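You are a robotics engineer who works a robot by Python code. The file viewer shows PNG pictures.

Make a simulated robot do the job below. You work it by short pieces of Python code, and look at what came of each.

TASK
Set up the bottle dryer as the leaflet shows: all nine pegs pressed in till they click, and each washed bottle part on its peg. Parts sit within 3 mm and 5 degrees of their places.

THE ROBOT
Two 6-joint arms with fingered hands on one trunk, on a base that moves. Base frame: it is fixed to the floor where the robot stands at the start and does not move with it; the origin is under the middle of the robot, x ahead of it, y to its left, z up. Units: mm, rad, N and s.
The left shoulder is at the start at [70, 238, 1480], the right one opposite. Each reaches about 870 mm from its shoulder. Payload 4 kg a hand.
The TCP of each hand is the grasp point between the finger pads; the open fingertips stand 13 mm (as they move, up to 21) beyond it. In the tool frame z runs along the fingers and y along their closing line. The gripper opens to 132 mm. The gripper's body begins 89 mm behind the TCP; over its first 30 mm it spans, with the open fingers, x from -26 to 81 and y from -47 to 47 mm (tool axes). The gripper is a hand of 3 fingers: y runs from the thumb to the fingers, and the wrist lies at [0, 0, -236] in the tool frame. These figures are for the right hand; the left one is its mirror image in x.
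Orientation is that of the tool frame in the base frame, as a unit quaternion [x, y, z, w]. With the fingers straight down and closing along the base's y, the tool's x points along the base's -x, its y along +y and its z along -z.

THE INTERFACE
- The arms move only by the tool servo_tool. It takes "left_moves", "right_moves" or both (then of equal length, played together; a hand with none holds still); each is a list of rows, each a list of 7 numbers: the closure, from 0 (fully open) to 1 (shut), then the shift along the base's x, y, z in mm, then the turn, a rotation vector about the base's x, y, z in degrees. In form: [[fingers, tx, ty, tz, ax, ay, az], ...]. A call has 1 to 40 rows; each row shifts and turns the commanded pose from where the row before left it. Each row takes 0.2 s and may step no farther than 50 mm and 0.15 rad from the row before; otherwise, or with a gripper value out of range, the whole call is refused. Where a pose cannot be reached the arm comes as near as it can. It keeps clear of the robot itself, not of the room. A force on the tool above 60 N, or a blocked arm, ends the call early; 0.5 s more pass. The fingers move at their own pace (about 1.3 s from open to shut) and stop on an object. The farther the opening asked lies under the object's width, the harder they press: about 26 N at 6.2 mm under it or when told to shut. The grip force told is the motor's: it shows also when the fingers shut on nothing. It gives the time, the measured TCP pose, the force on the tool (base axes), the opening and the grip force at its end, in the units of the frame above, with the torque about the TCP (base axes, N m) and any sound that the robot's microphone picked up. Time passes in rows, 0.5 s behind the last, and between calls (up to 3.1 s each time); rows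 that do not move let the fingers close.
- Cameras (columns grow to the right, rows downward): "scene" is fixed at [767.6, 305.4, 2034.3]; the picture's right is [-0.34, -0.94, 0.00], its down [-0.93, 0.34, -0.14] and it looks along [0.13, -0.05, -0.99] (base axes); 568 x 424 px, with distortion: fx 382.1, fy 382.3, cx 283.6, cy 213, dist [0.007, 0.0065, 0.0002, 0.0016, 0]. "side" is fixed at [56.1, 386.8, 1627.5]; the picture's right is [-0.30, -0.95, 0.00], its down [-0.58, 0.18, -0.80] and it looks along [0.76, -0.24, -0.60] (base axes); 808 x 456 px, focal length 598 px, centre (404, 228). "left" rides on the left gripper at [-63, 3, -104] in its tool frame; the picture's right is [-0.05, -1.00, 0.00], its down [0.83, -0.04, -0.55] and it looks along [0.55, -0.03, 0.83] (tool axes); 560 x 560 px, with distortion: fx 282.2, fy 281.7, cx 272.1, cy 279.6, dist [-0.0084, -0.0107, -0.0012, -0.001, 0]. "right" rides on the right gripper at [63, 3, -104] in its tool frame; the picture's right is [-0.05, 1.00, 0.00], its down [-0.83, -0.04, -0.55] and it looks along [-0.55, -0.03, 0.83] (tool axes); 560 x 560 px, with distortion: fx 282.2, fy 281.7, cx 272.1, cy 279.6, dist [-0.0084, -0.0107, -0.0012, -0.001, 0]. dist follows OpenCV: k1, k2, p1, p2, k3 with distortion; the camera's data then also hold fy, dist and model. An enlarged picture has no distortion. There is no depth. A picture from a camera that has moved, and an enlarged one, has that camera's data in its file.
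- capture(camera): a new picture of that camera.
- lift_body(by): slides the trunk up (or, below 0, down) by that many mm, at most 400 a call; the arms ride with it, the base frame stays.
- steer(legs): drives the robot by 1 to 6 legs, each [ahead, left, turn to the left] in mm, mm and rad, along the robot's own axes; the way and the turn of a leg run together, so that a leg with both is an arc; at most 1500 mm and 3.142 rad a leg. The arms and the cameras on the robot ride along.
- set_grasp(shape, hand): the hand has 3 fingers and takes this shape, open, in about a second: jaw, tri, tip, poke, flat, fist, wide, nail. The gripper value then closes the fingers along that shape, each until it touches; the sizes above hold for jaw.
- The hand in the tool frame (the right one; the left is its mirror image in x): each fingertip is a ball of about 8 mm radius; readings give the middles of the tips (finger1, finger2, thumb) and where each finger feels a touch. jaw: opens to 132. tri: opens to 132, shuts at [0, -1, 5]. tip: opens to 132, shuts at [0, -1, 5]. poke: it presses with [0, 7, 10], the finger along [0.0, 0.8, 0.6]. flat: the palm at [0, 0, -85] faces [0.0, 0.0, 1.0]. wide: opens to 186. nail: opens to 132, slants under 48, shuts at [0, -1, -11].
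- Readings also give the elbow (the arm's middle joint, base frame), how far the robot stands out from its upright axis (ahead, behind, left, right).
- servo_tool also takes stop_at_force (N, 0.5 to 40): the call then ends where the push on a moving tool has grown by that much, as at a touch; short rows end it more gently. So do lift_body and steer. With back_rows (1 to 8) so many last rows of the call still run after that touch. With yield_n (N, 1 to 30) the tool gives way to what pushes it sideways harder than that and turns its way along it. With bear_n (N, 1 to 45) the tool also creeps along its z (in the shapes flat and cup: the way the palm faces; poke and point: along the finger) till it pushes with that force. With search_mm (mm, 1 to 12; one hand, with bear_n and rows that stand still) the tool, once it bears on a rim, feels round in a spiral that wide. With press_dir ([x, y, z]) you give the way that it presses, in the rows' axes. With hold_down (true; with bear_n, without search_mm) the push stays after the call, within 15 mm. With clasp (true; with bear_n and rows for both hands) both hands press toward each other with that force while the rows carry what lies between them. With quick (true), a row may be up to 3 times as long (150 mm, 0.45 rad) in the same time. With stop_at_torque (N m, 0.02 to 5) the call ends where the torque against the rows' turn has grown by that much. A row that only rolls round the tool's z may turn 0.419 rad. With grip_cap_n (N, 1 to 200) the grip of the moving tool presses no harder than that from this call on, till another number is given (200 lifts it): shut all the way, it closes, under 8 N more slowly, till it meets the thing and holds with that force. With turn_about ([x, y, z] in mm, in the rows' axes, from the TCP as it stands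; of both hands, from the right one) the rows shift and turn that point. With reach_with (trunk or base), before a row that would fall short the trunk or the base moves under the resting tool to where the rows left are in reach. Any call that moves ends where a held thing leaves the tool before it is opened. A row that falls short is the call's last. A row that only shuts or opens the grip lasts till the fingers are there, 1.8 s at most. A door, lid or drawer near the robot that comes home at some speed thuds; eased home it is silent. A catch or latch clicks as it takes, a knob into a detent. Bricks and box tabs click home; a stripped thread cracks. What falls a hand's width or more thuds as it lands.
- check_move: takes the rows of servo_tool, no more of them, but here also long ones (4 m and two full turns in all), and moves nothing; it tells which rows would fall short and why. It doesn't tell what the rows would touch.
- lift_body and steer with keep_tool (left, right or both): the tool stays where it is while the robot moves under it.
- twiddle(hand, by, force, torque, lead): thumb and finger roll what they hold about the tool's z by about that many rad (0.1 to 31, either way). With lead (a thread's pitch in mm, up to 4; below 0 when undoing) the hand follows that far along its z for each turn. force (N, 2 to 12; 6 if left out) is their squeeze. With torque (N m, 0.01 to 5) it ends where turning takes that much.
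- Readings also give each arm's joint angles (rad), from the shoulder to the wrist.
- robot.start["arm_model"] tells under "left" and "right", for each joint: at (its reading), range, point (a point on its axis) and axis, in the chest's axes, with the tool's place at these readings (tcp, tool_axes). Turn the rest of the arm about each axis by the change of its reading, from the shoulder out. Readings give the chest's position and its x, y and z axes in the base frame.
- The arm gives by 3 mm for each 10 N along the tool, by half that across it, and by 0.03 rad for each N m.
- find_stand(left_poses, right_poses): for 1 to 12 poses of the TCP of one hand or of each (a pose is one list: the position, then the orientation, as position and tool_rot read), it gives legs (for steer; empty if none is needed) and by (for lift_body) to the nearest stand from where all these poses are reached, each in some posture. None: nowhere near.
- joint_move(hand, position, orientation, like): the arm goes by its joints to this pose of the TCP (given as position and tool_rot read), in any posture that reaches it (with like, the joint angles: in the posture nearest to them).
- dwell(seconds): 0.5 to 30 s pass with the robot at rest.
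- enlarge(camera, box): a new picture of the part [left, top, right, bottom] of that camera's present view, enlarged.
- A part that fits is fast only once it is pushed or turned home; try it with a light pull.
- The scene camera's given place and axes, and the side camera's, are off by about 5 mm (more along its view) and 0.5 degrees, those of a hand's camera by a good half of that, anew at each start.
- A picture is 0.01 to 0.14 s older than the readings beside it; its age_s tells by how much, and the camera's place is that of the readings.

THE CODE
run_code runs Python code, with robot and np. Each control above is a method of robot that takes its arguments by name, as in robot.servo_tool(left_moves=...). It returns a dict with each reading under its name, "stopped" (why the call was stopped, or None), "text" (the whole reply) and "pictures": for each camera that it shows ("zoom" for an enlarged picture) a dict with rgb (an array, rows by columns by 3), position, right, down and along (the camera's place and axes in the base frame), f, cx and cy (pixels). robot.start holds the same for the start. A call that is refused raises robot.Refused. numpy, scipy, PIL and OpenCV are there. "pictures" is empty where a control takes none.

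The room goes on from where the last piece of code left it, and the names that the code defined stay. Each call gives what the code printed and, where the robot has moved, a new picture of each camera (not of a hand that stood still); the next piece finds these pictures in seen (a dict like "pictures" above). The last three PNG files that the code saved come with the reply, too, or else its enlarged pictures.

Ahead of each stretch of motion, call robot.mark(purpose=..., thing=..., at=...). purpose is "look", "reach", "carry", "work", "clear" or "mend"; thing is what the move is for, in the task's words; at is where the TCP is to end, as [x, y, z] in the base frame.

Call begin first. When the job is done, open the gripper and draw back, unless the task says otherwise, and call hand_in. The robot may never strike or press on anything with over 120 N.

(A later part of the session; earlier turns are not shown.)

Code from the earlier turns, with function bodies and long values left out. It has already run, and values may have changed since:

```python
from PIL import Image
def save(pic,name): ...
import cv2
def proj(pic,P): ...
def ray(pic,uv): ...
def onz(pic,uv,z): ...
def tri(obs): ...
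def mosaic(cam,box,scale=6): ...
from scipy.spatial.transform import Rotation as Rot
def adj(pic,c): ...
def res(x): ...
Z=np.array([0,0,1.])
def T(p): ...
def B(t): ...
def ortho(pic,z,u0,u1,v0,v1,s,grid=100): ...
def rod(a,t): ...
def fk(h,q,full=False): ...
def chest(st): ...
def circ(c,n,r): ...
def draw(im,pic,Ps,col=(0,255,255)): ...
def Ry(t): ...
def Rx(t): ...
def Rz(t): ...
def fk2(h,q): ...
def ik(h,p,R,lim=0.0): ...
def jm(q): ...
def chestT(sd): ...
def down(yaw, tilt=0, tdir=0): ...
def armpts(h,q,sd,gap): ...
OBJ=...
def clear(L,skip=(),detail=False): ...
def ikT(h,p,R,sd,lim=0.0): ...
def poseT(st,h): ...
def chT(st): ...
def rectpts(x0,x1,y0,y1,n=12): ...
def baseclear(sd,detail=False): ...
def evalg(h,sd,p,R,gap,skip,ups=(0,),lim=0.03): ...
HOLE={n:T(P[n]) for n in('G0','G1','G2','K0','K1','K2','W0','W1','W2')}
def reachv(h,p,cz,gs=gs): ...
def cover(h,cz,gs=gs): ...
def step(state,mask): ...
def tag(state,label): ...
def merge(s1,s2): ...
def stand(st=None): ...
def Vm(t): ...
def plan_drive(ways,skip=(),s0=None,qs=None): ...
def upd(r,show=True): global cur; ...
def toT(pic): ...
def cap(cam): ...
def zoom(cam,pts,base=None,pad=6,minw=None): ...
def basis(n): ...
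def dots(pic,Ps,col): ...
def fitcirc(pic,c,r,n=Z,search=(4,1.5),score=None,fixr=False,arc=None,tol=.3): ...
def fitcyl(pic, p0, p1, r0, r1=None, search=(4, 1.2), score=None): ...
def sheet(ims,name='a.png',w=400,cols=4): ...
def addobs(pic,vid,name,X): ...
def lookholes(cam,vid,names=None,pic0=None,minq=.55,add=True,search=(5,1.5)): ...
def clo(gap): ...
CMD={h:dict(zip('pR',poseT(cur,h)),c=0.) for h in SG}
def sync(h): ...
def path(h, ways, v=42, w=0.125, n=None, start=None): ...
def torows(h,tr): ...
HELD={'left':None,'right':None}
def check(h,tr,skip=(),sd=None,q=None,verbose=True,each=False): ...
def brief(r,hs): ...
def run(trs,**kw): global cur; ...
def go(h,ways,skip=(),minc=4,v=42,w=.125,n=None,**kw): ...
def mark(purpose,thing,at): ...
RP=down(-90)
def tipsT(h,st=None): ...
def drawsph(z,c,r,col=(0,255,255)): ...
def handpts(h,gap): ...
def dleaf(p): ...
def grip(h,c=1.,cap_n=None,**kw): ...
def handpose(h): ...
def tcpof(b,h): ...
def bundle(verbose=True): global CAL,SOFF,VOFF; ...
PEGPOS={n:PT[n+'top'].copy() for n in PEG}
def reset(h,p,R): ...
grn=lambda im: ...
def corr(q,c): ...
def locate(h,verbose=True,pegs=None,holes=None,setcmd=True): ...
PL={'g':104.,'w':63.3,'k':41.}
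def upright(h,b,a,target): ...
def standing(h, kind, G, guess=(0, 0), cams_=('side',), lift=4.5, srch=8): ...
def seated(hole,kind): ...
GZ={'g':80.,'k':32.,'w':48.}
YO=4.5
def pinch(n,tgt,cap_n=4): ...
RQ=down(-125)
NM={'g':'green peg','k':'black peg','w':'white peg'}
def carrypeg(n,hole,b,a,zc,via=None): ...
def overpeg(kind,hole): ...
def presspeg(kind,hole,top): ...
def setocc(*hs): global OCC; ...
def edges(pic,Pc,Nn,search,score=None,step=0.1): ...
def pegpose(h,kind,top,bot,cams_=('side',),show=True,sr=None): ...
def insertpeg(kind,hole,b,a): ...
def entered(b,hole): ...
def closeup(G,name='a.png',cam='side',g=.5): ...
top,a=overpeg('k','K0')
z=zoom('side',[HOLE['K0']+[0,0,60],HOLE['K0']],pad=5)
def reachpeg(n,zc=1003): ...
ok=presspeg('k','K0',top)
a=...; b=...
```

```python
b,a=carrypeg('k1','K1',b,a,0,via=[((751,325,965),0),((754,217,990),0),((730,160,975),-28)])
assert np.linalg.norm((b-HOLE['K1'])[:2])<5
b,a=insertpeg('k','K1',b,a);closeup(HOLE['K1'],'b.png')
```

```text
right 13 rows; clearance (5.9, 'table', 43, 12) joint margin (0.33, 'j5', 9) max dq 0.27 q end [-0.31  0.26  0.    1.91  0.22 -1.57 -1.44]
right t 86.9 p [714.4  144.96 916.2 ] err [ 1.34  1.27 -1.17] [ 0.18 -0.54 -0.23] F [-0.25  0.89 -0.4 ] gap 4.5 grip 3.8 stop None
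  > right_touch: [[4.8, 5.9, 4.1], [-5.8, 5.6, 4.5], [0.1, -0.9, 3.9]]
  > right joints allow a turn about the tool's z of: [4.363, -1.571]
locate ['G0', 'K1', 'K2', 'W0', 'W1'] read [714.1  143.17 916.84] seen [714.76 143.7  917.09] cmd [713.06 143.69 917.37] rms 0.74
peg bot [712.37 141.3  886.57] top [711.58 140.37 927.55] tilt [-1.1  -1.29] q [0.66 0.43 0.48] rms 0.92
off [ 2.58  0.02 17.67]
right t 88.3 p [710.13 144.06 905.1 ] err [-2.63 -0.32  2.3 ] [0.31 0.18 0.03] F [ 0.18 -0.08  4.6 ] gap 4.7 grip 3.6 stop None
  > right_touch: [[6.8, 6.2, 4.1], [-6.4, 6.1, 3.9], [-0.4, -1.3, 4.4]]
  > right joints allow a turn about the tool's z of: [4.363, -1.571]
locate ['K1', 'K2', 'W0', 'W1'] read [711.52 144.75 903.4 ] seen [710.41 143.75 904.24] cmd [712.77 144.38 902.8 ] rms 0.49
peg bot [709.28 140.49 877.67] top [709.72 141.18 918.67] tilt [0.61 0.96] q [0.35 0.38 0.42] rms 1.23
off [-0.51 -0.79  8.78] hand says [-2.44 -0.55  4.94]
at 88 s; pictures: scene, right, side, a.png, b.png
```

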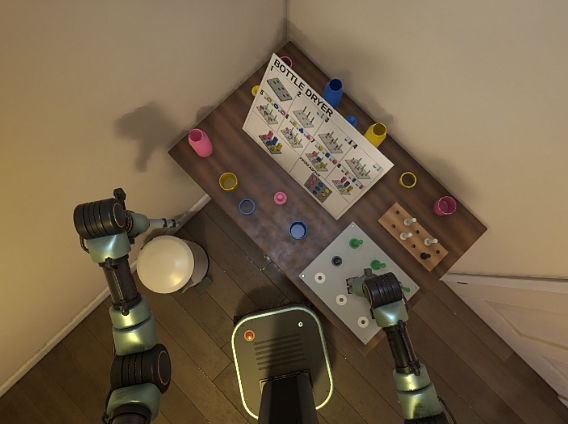

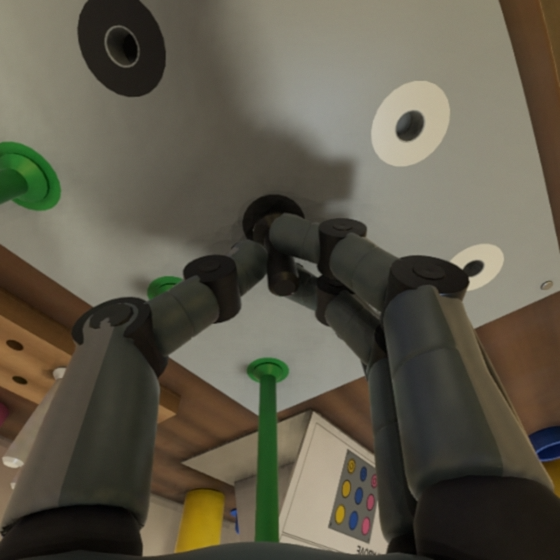

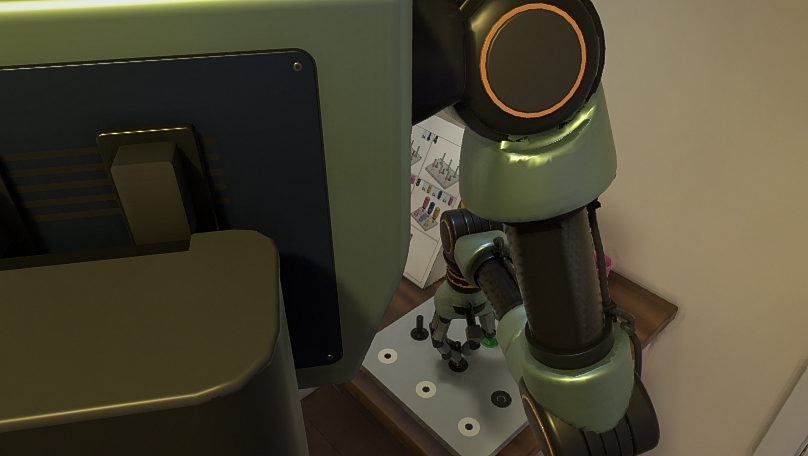

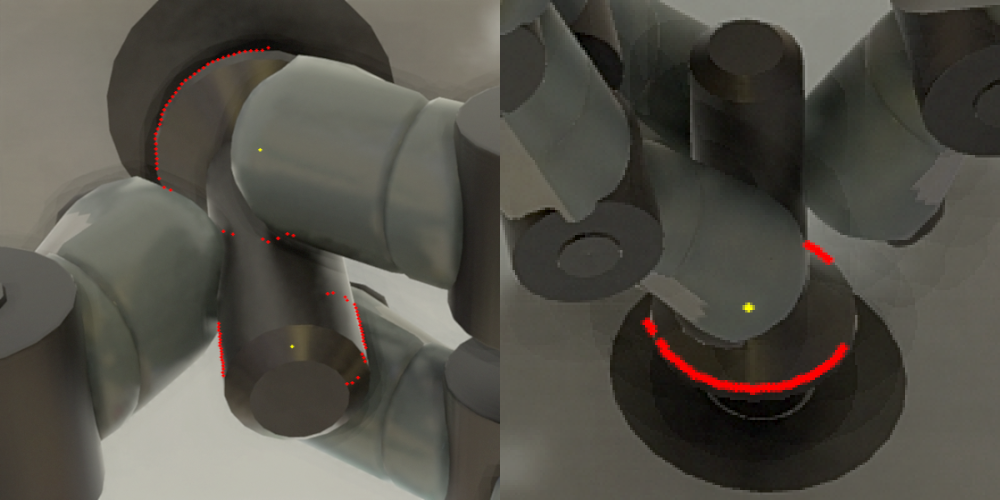

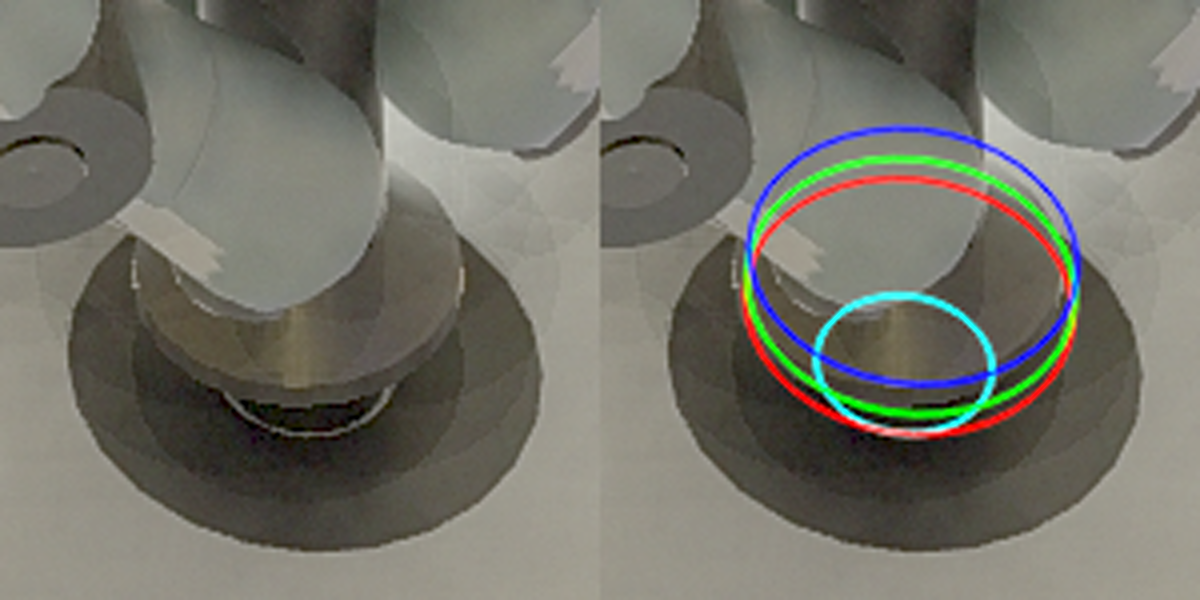

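```python
SEEN={}
_locate=locate
def nudge(h,p,R,gain):
    CMD[h]['p']=CMD[h]['p']+gain*(p-CMD[h]['p']);CMD[h]['R']=Rot.from_rotvec(gain*Rot.from_matrix(R@CMD[h]['R'].T).as_rotvec()).as_matrix()@CMD[h]['R']
def locate(h,verbose=True,pegs=None,holes=None,setcmd=True,gain=.3):
    p,R=_locate(h,verbose,pegs,holes,False);SEEN[h]=(p,R)
    if setcmd: nudge(h,p,R,gain)
    return p,R
def upright(h,b,a,target):
    p,R=SEEN[h];v=np.cross(a,Z);s=np.linalg.norm(v);Rc=rod(v/s,np.arcsin(s)) if s>1e-9 else np.eye(3)
    return np.array(target)+Rc@(p-b),Rc@R
def carrypeg(n,hole,b,a,via):
    h='right';kind=n[0];G=HOLE[hole];p0=CMD[h]['p'].copy();R0=CMD[h]['R'];ps,Rs=SEEN[h]
    OBJ.pop(n,None);PEGPOS.pop(n,None)
    bt=(b-ps)@Rs;at=a@Rs
    HELD[h]=np.array([np.r_[bt+at*s,6] for s in(-6,20)]+[np.r_[bt+at*2,10]])
    p1,R1=upright(h,b,a,[0,0,0]);Y=Rz(np.radians(-35));R1=Y@R1;p1=Y@p1+G+[0,0,17];mark('carry',NM[kind],p1-[0,0,9])
    mid=[(v_,Rz(np.radians(y_))@R0,None) for v_,y_ in via]
    tr=path(h,[(p0+[0,0,16],R0,None)]+mid+[(p1+[0,0,16],R1,None),(p1,R1,None)],v=34)
    c,j=check(h,tr[2:]);assert c>3 and j>0
    run({h:tr});p,R=locate(h)
    b=p+R@bt;a=R@at
    b,a=pegpose(h,kind,b+a*PL[kind],b);print('off',b-G);return b,a
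def insertpeg(kind,hole,b,a):
    h='right';G=HOLE[hole];p1,R1=upright(h,b,a,G+[0,0,13.5]);c=CMD[h]['c'];bt=(b-SEEN[h][0])@SEEN[h][1]
    mark('work',NM[kind],p1-[0,0,9])
    r=run({h:[dict(p=p1-[0,0,dz],R=R1,c=c) for dz in(0,1,4,7,10)]},stop_at_force=6)
    p,R=locate(h,setcmd=False);b,a=pegpose(h,kind,G+[0,0,8+PL[kind]],G+[0,0,8]);print('off',b-G,'hand says',p+R@bt-G);return b,a
_standing=standing
def standing(h,*a,**k):
    setocc(h);o=_standing(h,*a,**k);setocc();return o
CMD['right']['p']+=[.6,0,-1]
top,a=overpeg('k','K1')
assert np.linalg.norm((top-HOLE['K1'])[:2])<6
ok=presspeg('k','K1',top)
if ok:
    tgt=reachpeg('k2');b,a=pinch('k2',tgt)
```

```text
right t 91.6 p [709.21 140.63 934.5 ] err [ 0.    0.16 -1.4 ] [-0.06 -0.1  -0.05] F [-0.07 -0.63  0.  ] gap 0.0 grip 24.3 stop None
  > right joints allow a turn about the tool's z of: [4.363, -1.571]
locate ['G0', 'K1', 'K2', 'W0', 'W1'] read [709.61 140.43 934.19] seen [710.09 139.95 934.75] cmd [709.21 140.46 935.9 ] rms 0.62
   right None
   side (np.float64(-0.18), np.float64(0.93))
standing: top-G [-2.16 -2.08 47.91] tilt [-2.47 -2.38] base [-0.01 -0.01] rms 0.16
right t 93.9 p [708.46 141.86 918.5 ] err [-2.76  0.79  9.6 ] [0.07 0.36 0.06] F [ 3.39  1.85 26.7 ] gap 0.0 grip 25.7 stop None
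  > right_touch: [-, -, [2.4, 3.9, 4.0]]
  > right joints allow a turn about the tool's z of: [4.363, -1.571]
  > heard: snap
locate ['G0', 'K1', 'K2', 'W0', 'W1', 'w1'] read [709.05 140.99 919.54] seen [709.48 141.62 919.28] cmd [711.21 141.06 908.9 ] rms 0.83
TCP over seated top 9.381134370267318 [[13.2, 1.6, 2.6], [-12.0, 2.4, 3.3], [-0.1, 5.5, -1.5]]
right 9 rows; clearance (3.7, 'w2', 25, 8) joint margin (0.28, 'j5', 0) max dq 0.25 q end [-0.09  0.74  0.    1.33  0.77 -1.3  -2.3 ]
right t 96.5 p [792.38 345.86 899.5 ] err [ 0.18  1.25 -0.3 ] [-0.38 -0.15 -0.38] F [-0.74  0.78 -1.  ] gap 23.4 grip 0.0 stop None
  > right joints allow a turn about the tool's z of: [5.236, -0.698]
locate ['k2', 'w0', 'w1'] read [791.29 344.87 898.71] seen [791.97 344.87 898.68] cmd [792.21 344.61 899.8 ] rms 0.34
right t 99.3 p [793.75 345.01 898.7 ] err [ 1.55  0.4  -1.1 ] [-0.36 -0.04  0.1 ] F [-0.63 -1.14 -0.8 ] gap 7.5 grip 3.7 stop None
  > right_touch: [[6.4, 5.7, 3.7], [-4.9, 7.0, 4.2], [0.2, -1.9, 3.5]]
  > right joints allow a turn about the tool's z of: [5.236, -0.698]
[[11.7, 10.0, 3.9], [-11.3, 9.5, 3.9], [-0.5, -10.3, 3.2]]
locate ['w0', 'w1'] read [794.85 346.45 899.96] seen [793.44 345.4  899.99] cmd [792.21 344.61 899.8 ] rms 0.67
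peg bot [793.41 341.42 868.65] top [792.29 341.27 909.63] tilt [-1.56 -0.21] q [0.85 0.4  0.59] rms 0.43
at 99 s; pictures: scene, right, side, a.png
```

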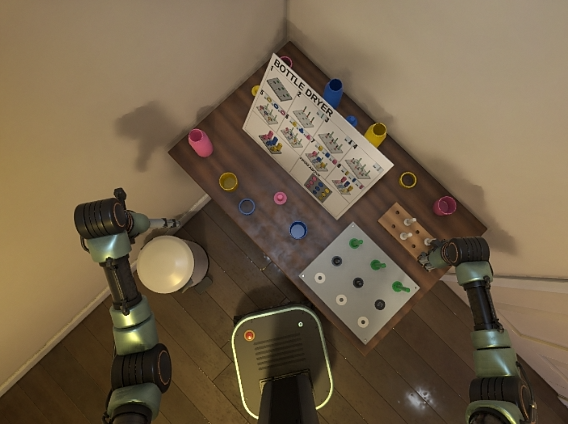

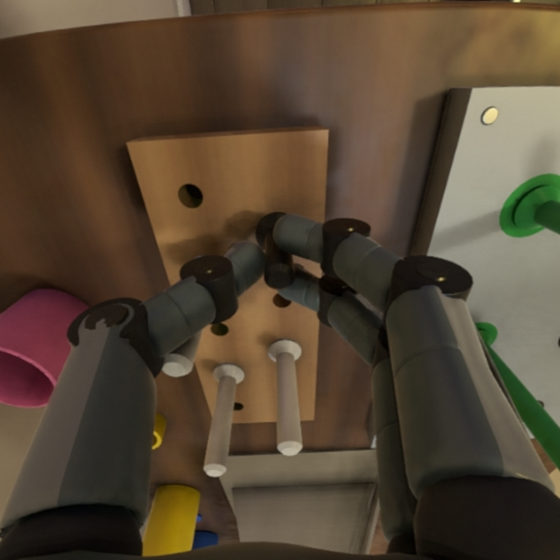

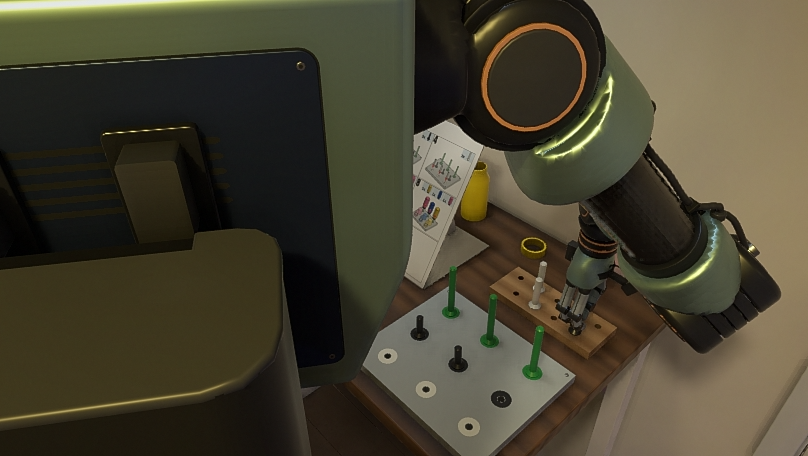

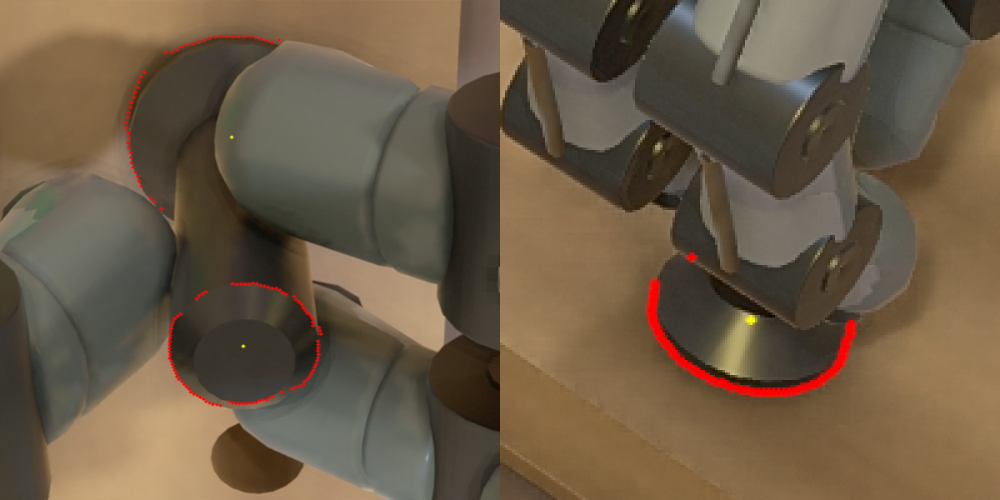

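```python
b,a=carrypeg('k2','K2',b,a,via=[((803,322,950),0),((843,217,970),-10),((822,155,958),-33)])
assert np.linalg.norm((b-HOLE['K2'])[:2])<5
b,a=insertpeg('k','K2',b,a);closeup(HOLE['K2'],'b.png')
```

```text
right 10 rows; clearance (5.9, 'table', 43, 9) joint margin (0.33, 'j0', 3) max dq 0.33 q end [-0.6   0.61  0.    2.02  0.51 -1.33 -1.27]
right t 102.1 p [801.06 143.8  916.3 ] err [-1.74 -0.5  -0.94] [-0.22 -0.19  0.11] F [-0.57 -0.29 -0.1 ] gap 5.2 grip 3.4 stop None
  > right_touch: [[6.6, 5.9, 5.3], [-4.8, 6.0, 5.1], [-2.1, -2.8, 2.5]]
  > right joints allow a turn about the tool's z of: [4.189, -1.745]
locate ['K2', 'W0', 'W1', 'W2'] read [801.23 144.51 916.97] seen [801.58 143.59 916.95] cmd [802.8  144.31 917.24] rms 0.38
peg bot [799.34 141.24 885.47] top [799.16 141.42 926.47] tilt [-0.25  0.26] q [0.76 0.41 0.49] rms 0.33
off [-0.38 -0.21 16.55]
right t 103.6 p [801.59 144.22 904.2 ] err [-0.51  0.56  0.31] [-0.13 -0.12 -0.02] F [1.03 0.08 3.5 ] gap 4.8 grip 3.7 stop None
  > right_touch: [[5.7, 5.9, 4.1], [-6.4, 5.9, 4.1], [0.3, -2.0, 2.8]]
  > right joints allow a turn about the tool's z of: [4.189, -1.571]
locate ['K2', 'W0', 'W1', 'W2'] read [801.65 144.05 904.57] seen [802.51 143.16 904.65] cmd [802.1  143.66 903.89] rms 0.47
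peg bot [799.83 140.98 876.32] top [798.83 140.24 917.3 ] tilt [-1.39 -1.04] q [0.77 0.32 0.35] rms 0.52
off [ 0.1  -0.47  7.4 ] hand says [ 0.51 -0.59  4.26]
at 104 s; pictures: scene, right, side, a.png, b.png
```

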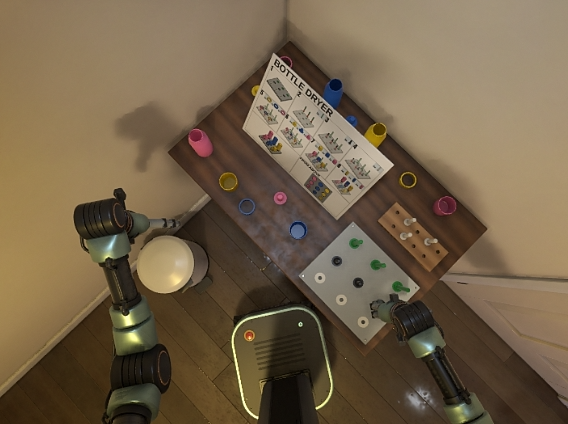

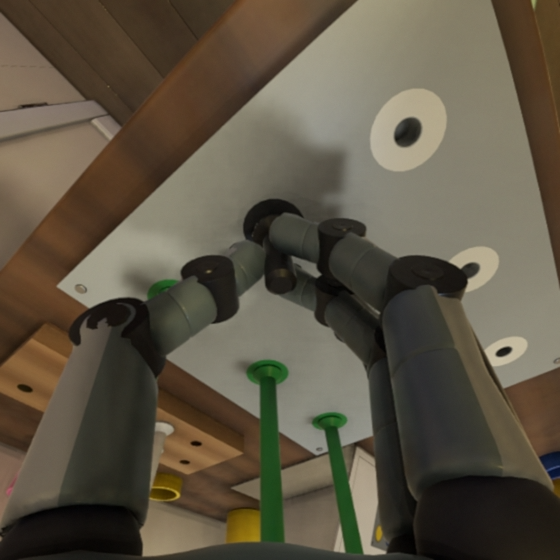

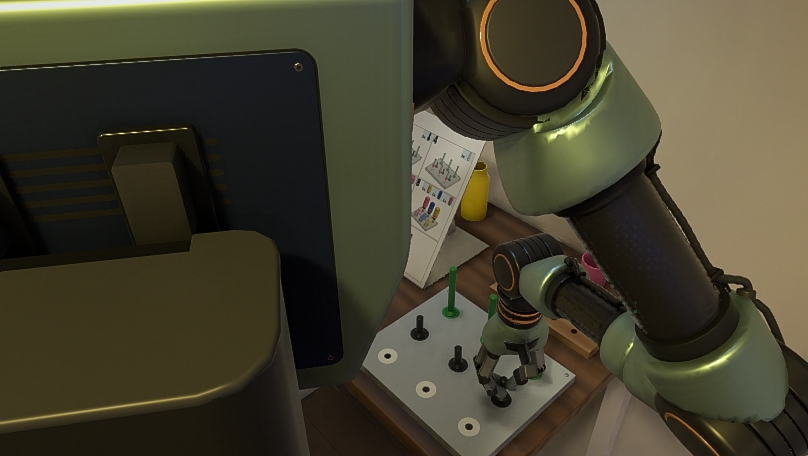

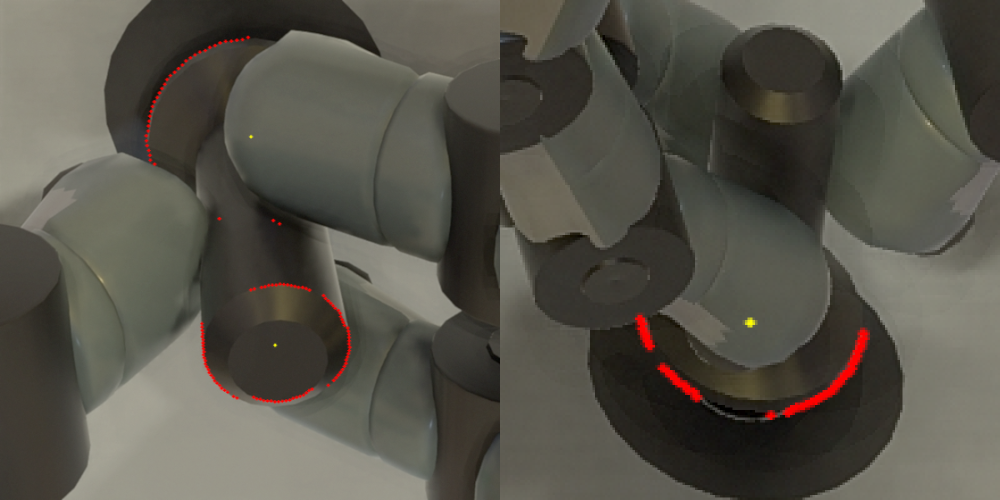

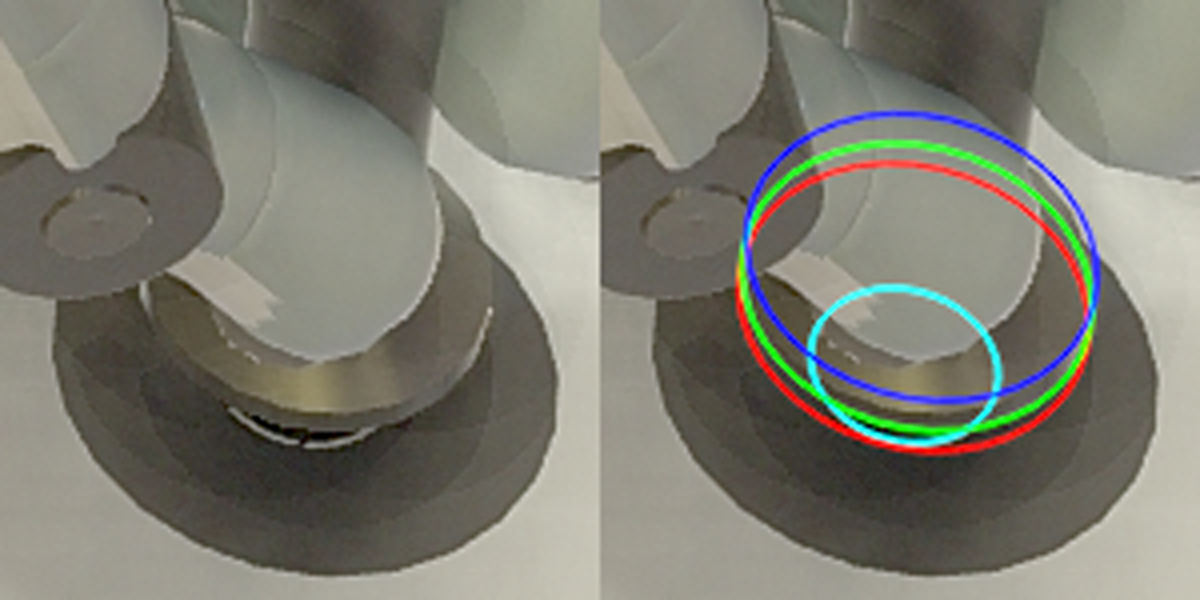

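```python
top,a=overpeg('k','K2')
assert np.linalg.norm((top-HOLE['K2'])[:2])<6
ok=presspeg('k','K2',top)
GZ['w']=48.
if ok:
    tgt=reachpeg('w2');b,a=pinch('w2',tgt)
```

```text
right t 107.3 p [799.48 141.56 935.  ] err [ 0.33  0.93 -0.92] [ 0.06  0.1  -0.28] F [ 0.73 -0.33  0.  ] gap 0.1 grip 25.8 stop None
  > right joints allow a turn about the tool's z of: [4.189, -1.745]
locate ['K2', 'W0', 'W1', 'W2'] read [799.39 141.2  934.02] seen [799.27 141.16 935.02] cmd [799.15 140.63 935.92] rms 0.39
   right None
   side (np.float64(-0.09), np.float64(0.88))
standing: top-G [-0.78 -0.55 47.99] tilt [-0.96 -0.67] base [0.06 0.04] rms 0.15
right t 109.4 p [798.42 142.6  918.3 ] err [-2.74  1.37  9.38] [0.13 0.45 0.06] F [ 2.66  3.62 28.9 ] gap 0.1 grip 26.6 stop None
  > right_touch: [-, -, [1.8, 3.4, 4.8]]
  > right joints allow a turn about the tool's z of: [4.189, -1.571]
  > heard: snap
locate ['K2', 'W0', 'W1', 'W2'] read [798.25 141.89 919.95] seen [798.26 141.27 919.46] cmd [801.15 141.23 908.92] rms 0.36
TCP over seated top 9.536620598908826 [[11.6, 0.0, 2.6], [-11.7, 0.8, 3.5], [-0.1, 3.8, -1.6]]
right 9 rows; clearance (14.7, 'G2', 29, 1) joint margin (0.34, 'j3', 0) max dq 0.42 q end [ 0.08  0.71  0.    1.18  0.73 -1.35 -2.39]
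right t 112.2 p [771.65 385.46 915.5 ] err [ 0.5   1.07 -1.42] [0.   0.   0.23] F [ 0.1  -0.27  0.  ] gap 24.6 grip 0.0 stop None
  > right joints allow a turn about the tool's z of: [5.236, -0.524]
locate ['w0', 'w1', 'w2'] read [770.71 386.47 915.15] seen [771.05 385.4  915.14] cmd [771.15 384.39 916.92] rms 0.41
right t 114.9 p [771.58 386.27 918.  ] err [0.43 1.88 1.08] [-0.11  0.02 -0.02] F [-0.47 -0.55 -0.1 ] gap 2.8 grip 2.7 stop None
  > right_touch: [[6.7, 6.9, 4.4], [-5.7, 4.4, 4.1], [0.6, -1.3, 4.0]]
  > right joints allow a turn about the tool's z of: [5.236, -0.524]
[[12.6, 11.4, 5.0], [-11.6, 6.6, 5.4], [-0.1, -8.9, 4.1]]
locate ['w0'] read [771.63 385.14 916.98] seen [771.63 385.46 916.98] cmd [771.15 384.39 916.92] rms 0.12
peg bot [772.2  380.79 870.11] top [773.67 381.17 933.39] tilt [1.33 0.35] q [0.87 0.55 0.82] rms 0.92
at 115 s; pictures: scene, right, side, a.png
```

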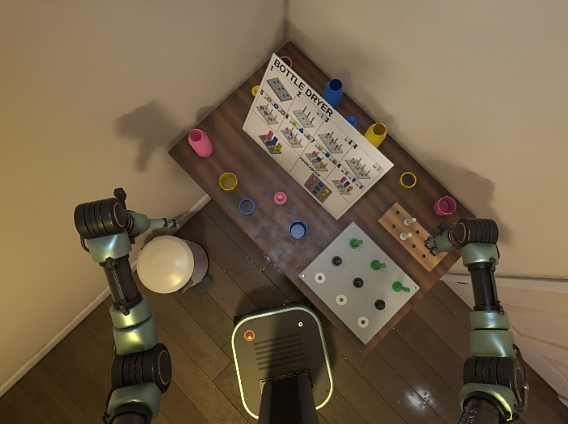

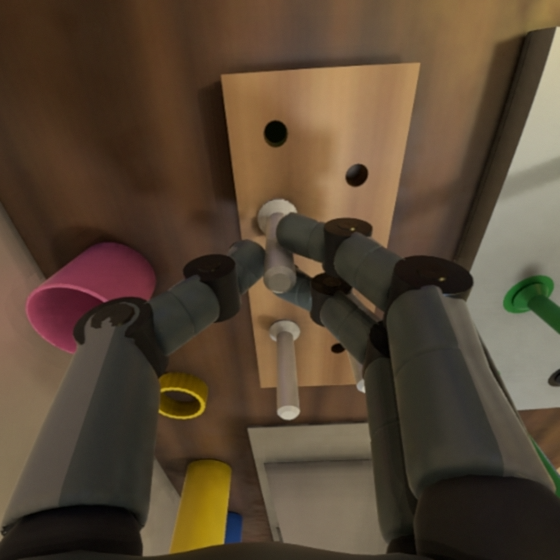

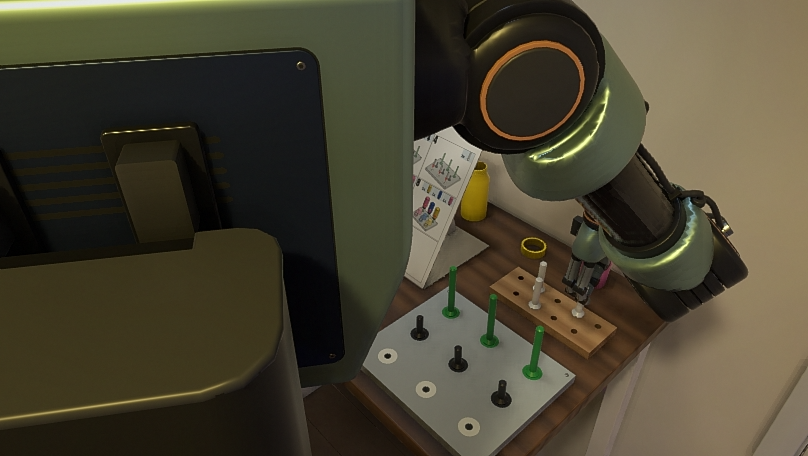

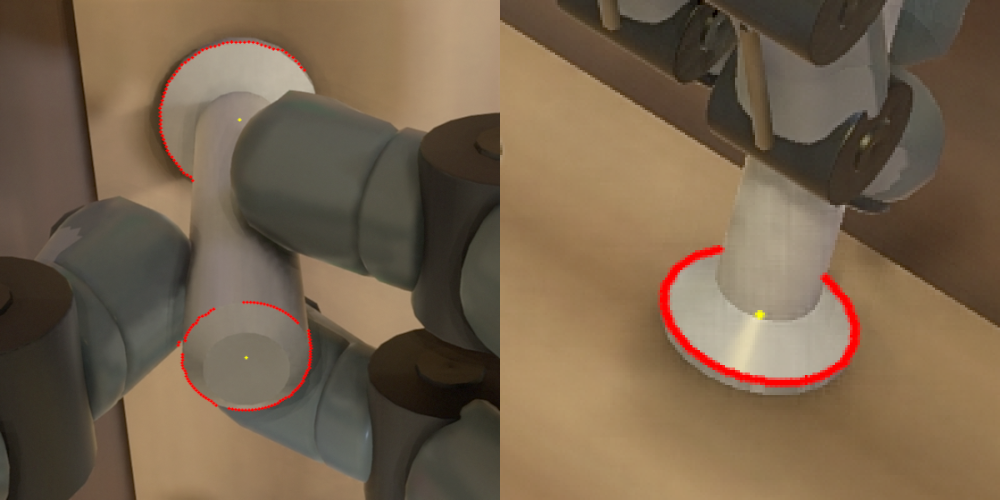

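```python
b,a=carrypeg('w2','W2',b,a,via=[((765,355,970),0),((756,217,1000),0),((778,115,990),-28)])
assert np.linalg.norm((b-HOLE['W2'])[:2])<5
b,a=insertpeg('w','W2',b,a);closeup(HOLE['W2'],'b.png',g=1)
```

```text
right 14 rows; clearance (5.9, 'table', 43, 13) joint margin (0.24, 'j3', 10) max dq 0.3 q end [-0.65  0.35  0.    2.17  0.28 -1.51 -1.33]
right t 118.6 p [800.73  73.27 932.4 ] err [-0.28 -0.78 -0.37] [ 0.06 -0.05 -0.09] F [-0.5   0.12 -0.7 ] gap 1.7 grip 2.5 stop None
  > right_touch: [[6.0, 7.3, 5.2], [-5.0, 4.7, 4.6], [-0.1, -2.1, 4.1]]
  > right joints allow a turn about the tool's z of: [4.189, -1.571]
locate ['K0', 'W2'] read [800.66  72.55 932.7 ] seen [801.05  72.97 932.69] cmd [801.01  74.06 932.77] rms 0.19
peg bot [800.45  70.56 883.81] top [798.84  68.34 947.05] tilt [-1.45 -2.01] q [0.77 0.5  0.57] rms 0.72
off [ 0.59  1.05 14.92]
right t 119.9 p [800.01  73.39 923.  ] err [-1.68 -0.24  1.88] [-0.01  0.06  0.02] F [-0.01  0.22  3.8 ] gap 2.1 grip 4.2 stop None
  > right_touch: [[6.2, 7.3, 5.0], [-5.2, 5.4, 5.3], [-0.2, -1.0, 4.8]]
  > right joints allow a turn about the tool's z of: [4.189, -1.571]
locate ['K0', 'W2'] read [800.05  74.68 923.62] seen [800.7   74.07 923.37] cmd [801.69  73.63 921.12] rms 0.33
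peg bot [799.76  69.38 876.6 ] top [798.31  69.88 939.88] tilt [-1.31  0.46] q [0.82 0.49 0.62] rms 0.59
off [-0.1  -0.13  7.71] hand says [-1.13  0.41  5.76]
at 120 s; pictures: scene, right, side, a.png, b.png
```

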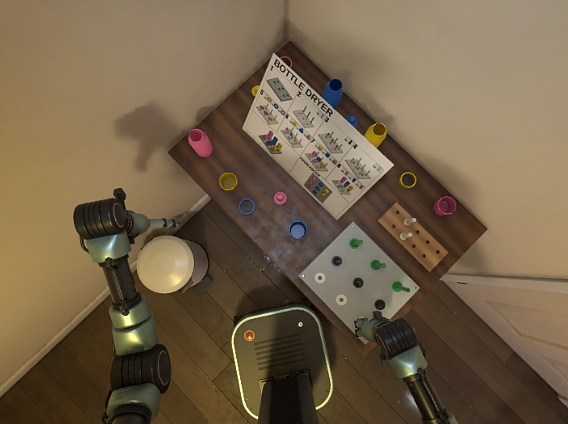

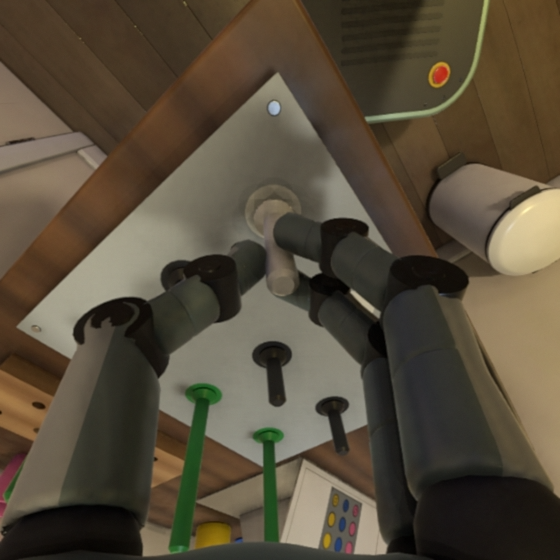

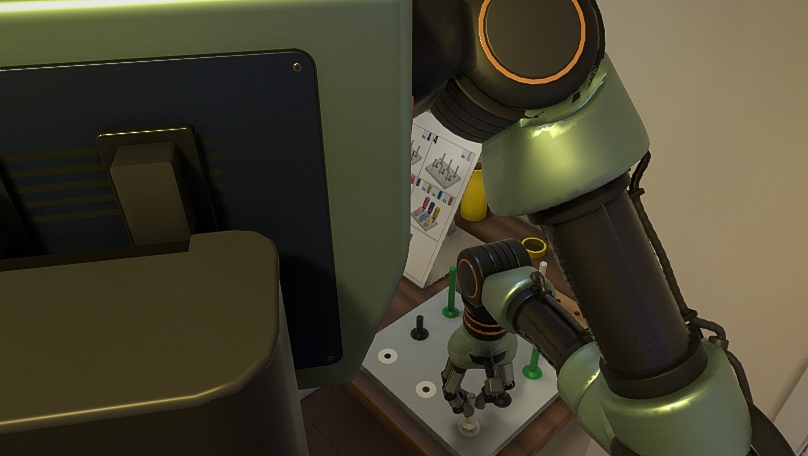

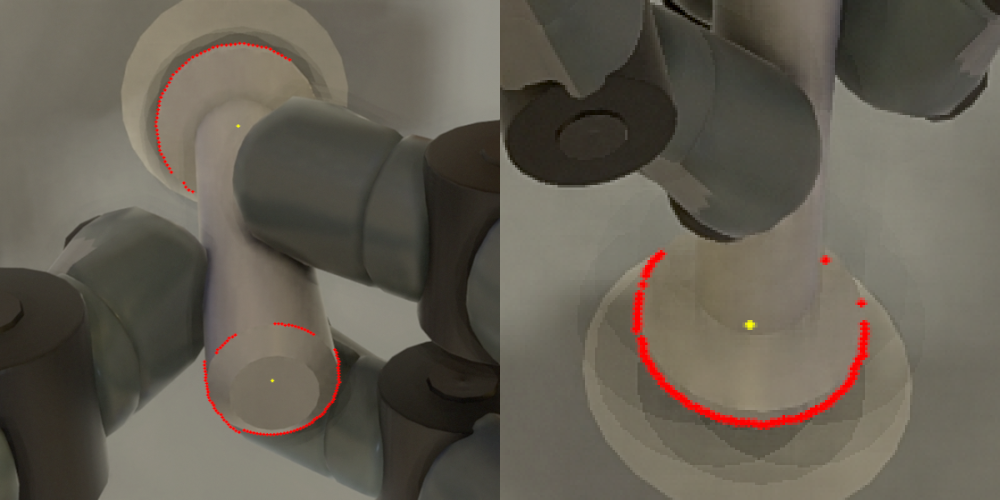

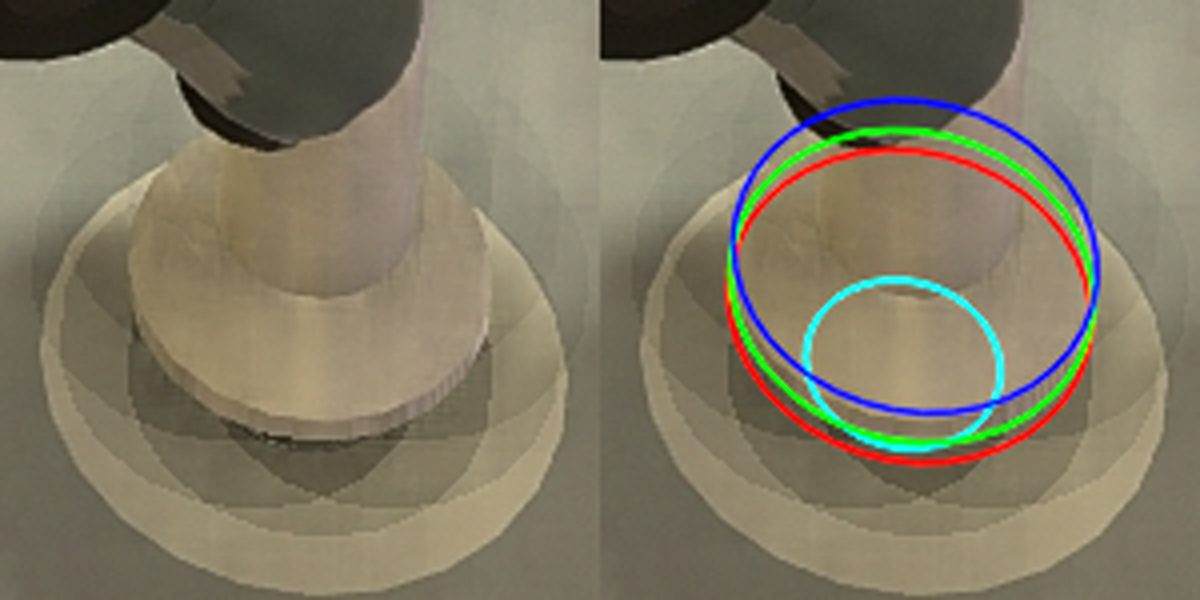

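```python
top,a=overpeg('w','W2')
assert np.linalg.norm((top-HOLE['W2'])[:2])<7
ok=presspeg('w','W2',top)
if ok:
    tgt=reachpeg('w1');b,a=pinch('w1',tgt)
```

```text
right t 124.9 p [799.16  69.38 958.1 ] err [-0.12  0.69 -0.09] [-0.1   0.06 -0.05] F [-0.17  1.07 -0.6 ] gap 0.0 grip 26.3 stop None
  > right joints allow a turn about the tool's z of: [4.189, -1.745]
locate ['K0', 'K2', 'W2'] read [799.01  69.13 959.2 ] seen [799.87  68.41 960.8 ] cmd [799.28  68.69 958.19] rms 0.99
   right (np.float64(-0.02), np.float64(0.77))
   side (np.float64(1.75), np.float64(0.65))
standing: top-G [-2.36 -7.12 69.91] tilt [-1.86 -5.62] base [-0.01 -0.04] rms 0.29
Traceback (most recent call last):
  File "code60", line 3, in <module>
    assert np.linalg.norm((top-HOLE['W2'])[:2])<7
           ^^^^^^^^^^^^^^^^^^^^^^^^^^^^^^^^^^^^^^
AssertionError
at 125 s; pictures: scene, right, side, a.png
```

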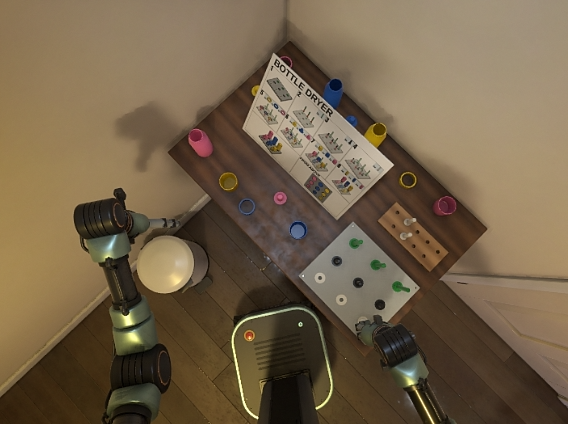

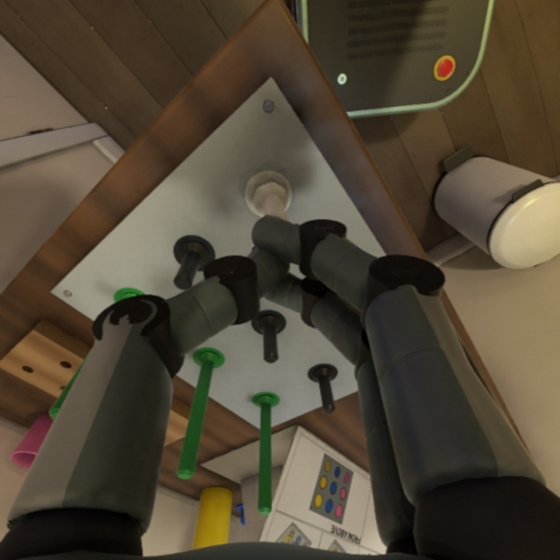

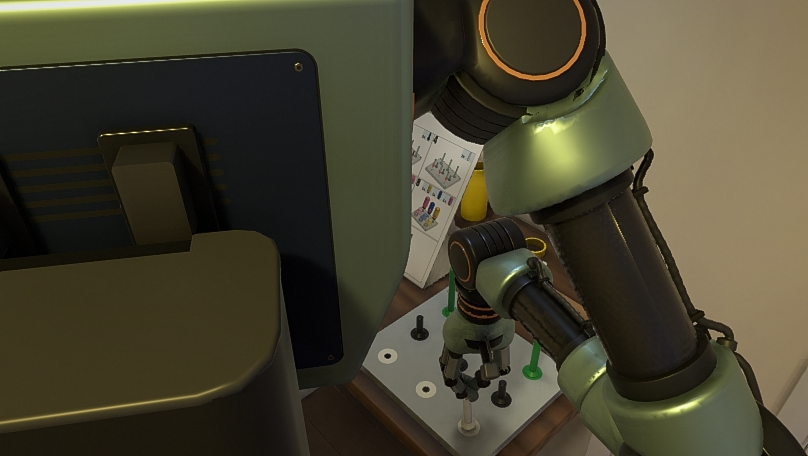

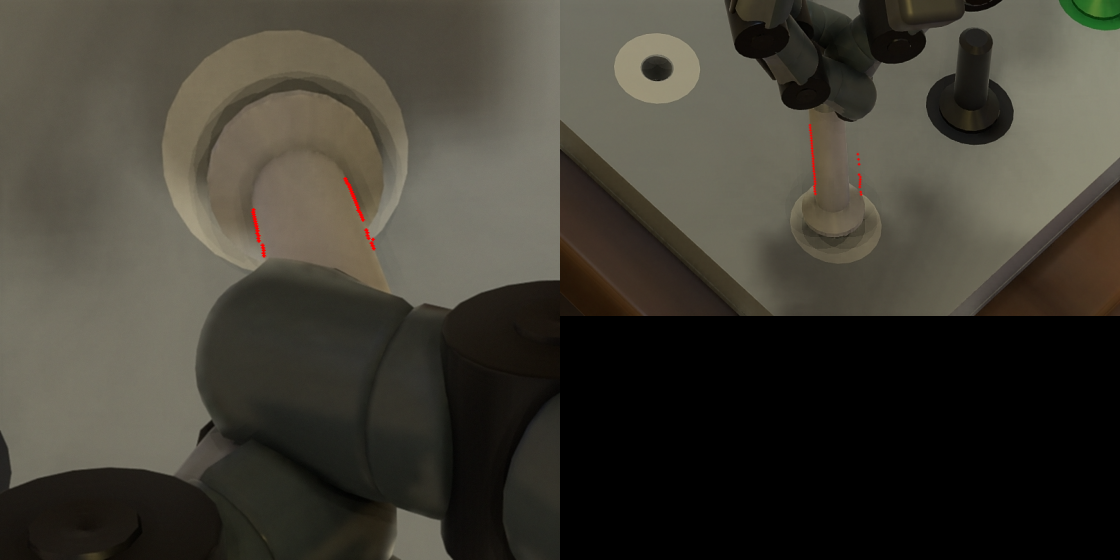

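```python
G=HOLE['W2']
top,a=standing('right','w',G,guess=(-3.5,-5.5),lift=7,srch=2)
z=zoom('side',[G+[0,0,80],G],pad=5);z['ov']=(255*(z['rgb']/255)**.7).astype(np.uint8);draw(z['ov'],z,circ(top,a,4));draw(z['ov'],z,circ(top-a*62,a,11));Image.fromarray(cv2.resize(z['ov'][60:400,250:560],None,fx=3,fy=3,interpolation=cv2.INTER_CUBIC)).save('b.png')
```

```text
right (np.float64(-0.08), np.float64(0.82))
   side (np.float64(-0.18), np.float64(0.85))
standing: top-G [-5.19 -6.04 69.86] tilt [-4.11 -4.77] base [-0.01 -0.02] rms 0.26
at 125 s; pictures: a.png, b.png
```

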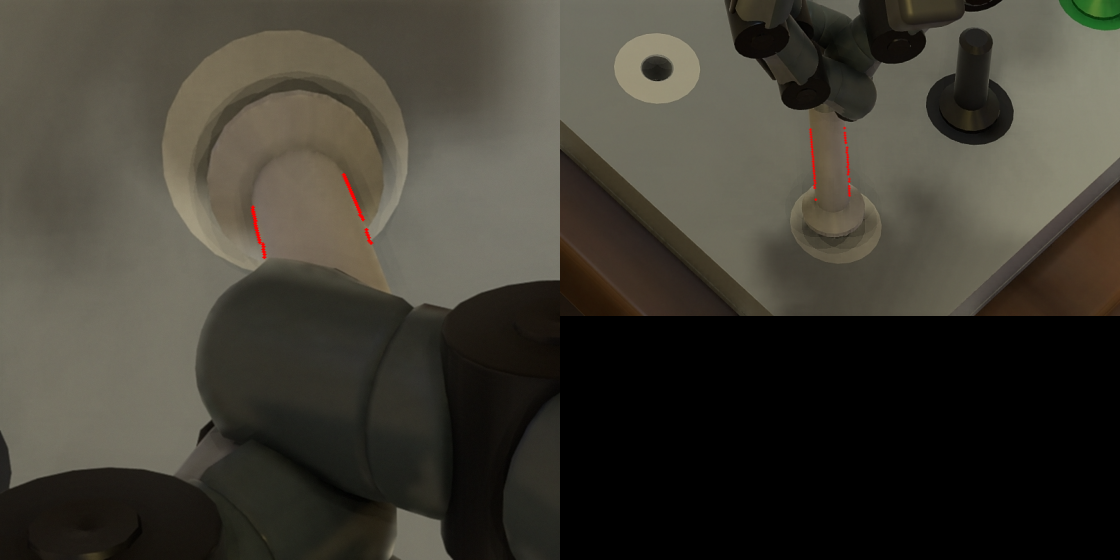

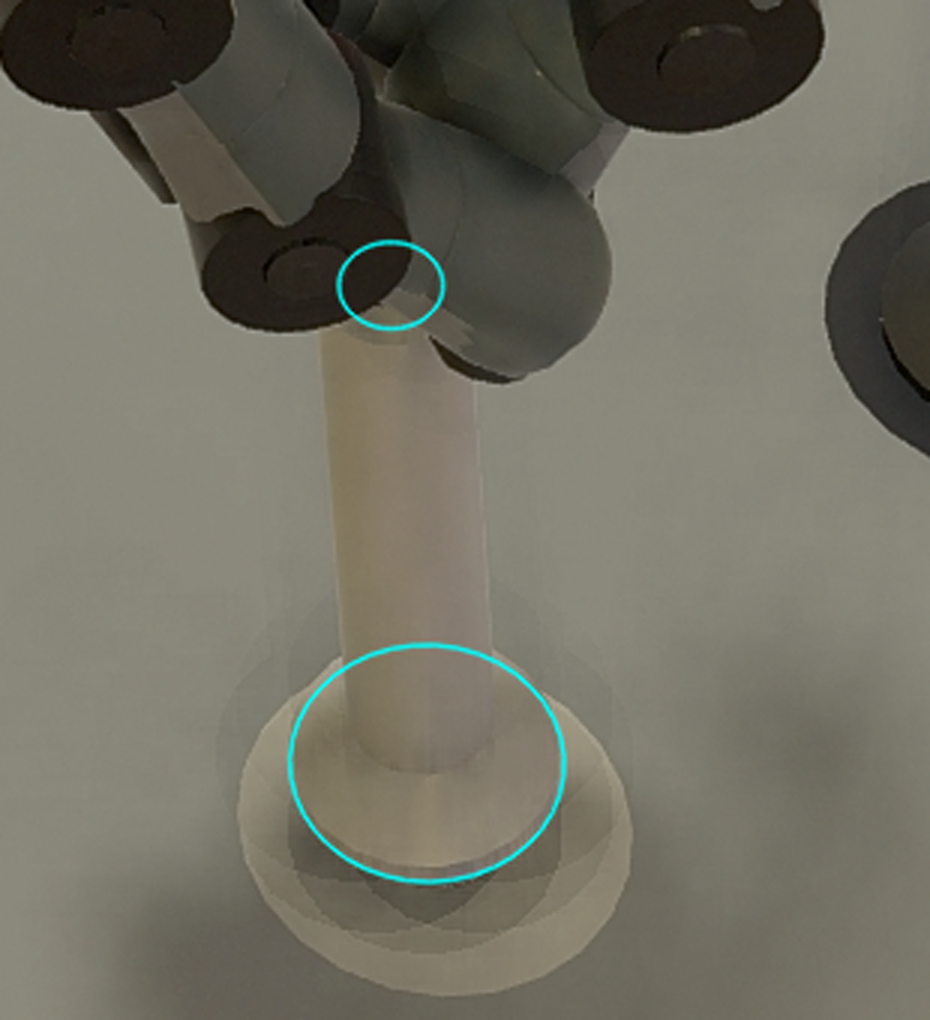

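```python
def presspeg(kind,hole,top):
    h='right';G=HOLE[hole];L=PL[kind];t=(top-G)*[1,1,0];y=RQ[:,1]
    if np.linalg.norm(t)>3.2:
        pts_=[t+1.2*y+[0,0,L+dz] for dz in(23,20,17)]+[t*k+1.2*y+[0,0,L+dz] for k,dz in((.6,16.5),(.2,16),(0,14))]
    else: pts_=[t+1.2*y+[0,0,L+dz] for dz in(21.5,18,14.5)]
    pts_+=[1.0*y+[du,0,L+dz] for du,dz in((.5,11),(1,8),(1.4,5),(1.8,2),(2,0),(2,-1))]
    r=run({h:[dict(p=G+q_,R=RQ,c=1.) for q_ in pts_]},stop_at_force=34)
    ok='snap' in r['text'] or 'click' in r['text']
    p,R=locate(h,setcmd=False);print('TCP over seated top',(p-G)[2]-L,r['right_fingertips'])
    if r['stopped']: reset(h,p-[0,0,.4*(np.array(r['right_ft_force'])[2])],RQ)
    if ok: seated(hole,kind)
    return ok
ok=presspeg('w','W2',top)
if ok:
    tgt=reachpeg('w1');b,a=pinch('w1',tgt)
```

```text
right t 127.7 p [799.37  68.4  940.2 ] err [-1.91 -0.29  9.01] [0.13 0.45 0.06] F [ 2.4   1.87 27.7 ] gap 0.0 grip 25.9 stop None
  > right_touch: [-, -, [0.3, 4.1, 5.4]]
  > right joints allow a turn about the tool's z of: [4.189, -1.571]
  > heard: snap
locate ['K0', 'W2'] read [797.77  69.19 940.89] seen [798.43  68.47 940.5 ] cmd [801.28  68.69 931.19] rms 0.37
TCP over seated top 8.314539291906456 [[11.9, 0.7, 3.1], [-11.6, 2.1, 3.6], [-0.2, 3.8, -2.0]]
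right 10 rows; clearance (4.6, 'w0', 26, 9) joint margin (0.25, 'j3', 0) max dq 0.27 q end [ 0.13  0.57  0.    1.26  0.57 -1.44 -2.3 ]
right t 131.2 p [706.46 345.02 913.9 ] err [-1.97  0.44 -3.03] [ 0.11 -0.02  0.1 ] F [-0.68  0.43  0.9 ] gap 23.8 grip 0.1 stop None
  > right joints allow a turn about the tool's z of: [5.236, -0.698]
locate ['w1'] read [706.55 346.5  914.69] seen [706.55 345.77 914.69] cmd [708.43 344.59 916.93] rms 0.27
right t 133.5 p [706.92 345.8  914.8 ] err [-1.5   1.21 -2.13] [ 0.11 -0.02  0.1 ] F [0.17 0.14 0.1 ] gap 6.6 grip 2.4 stop None
  > right_touch: [[5.2, 7.5, 5.2], -, [-0.1, -1.3, 3.9]]
  > right joints allow a turn about the tool's z of: [5.236, -0.698]
[[12.1, 10.1, 5.0], [-12.3, 11.6, 3.6], [-0.1, -9.4, 2.9]]
locate [] read [706.59 344.69 916.05] seen [706.59 344.69 916.05] cmd [708.43 344.59 916.93] rms 0.0
peg bot [707.43 340.37 870.57] top [707.02 340.36 933.87] tilt [-0.37 -0.  ] q [0.85 0.48 0.76] rms 0.6
at 134 s; pictures: scene, right, side, a.png
```

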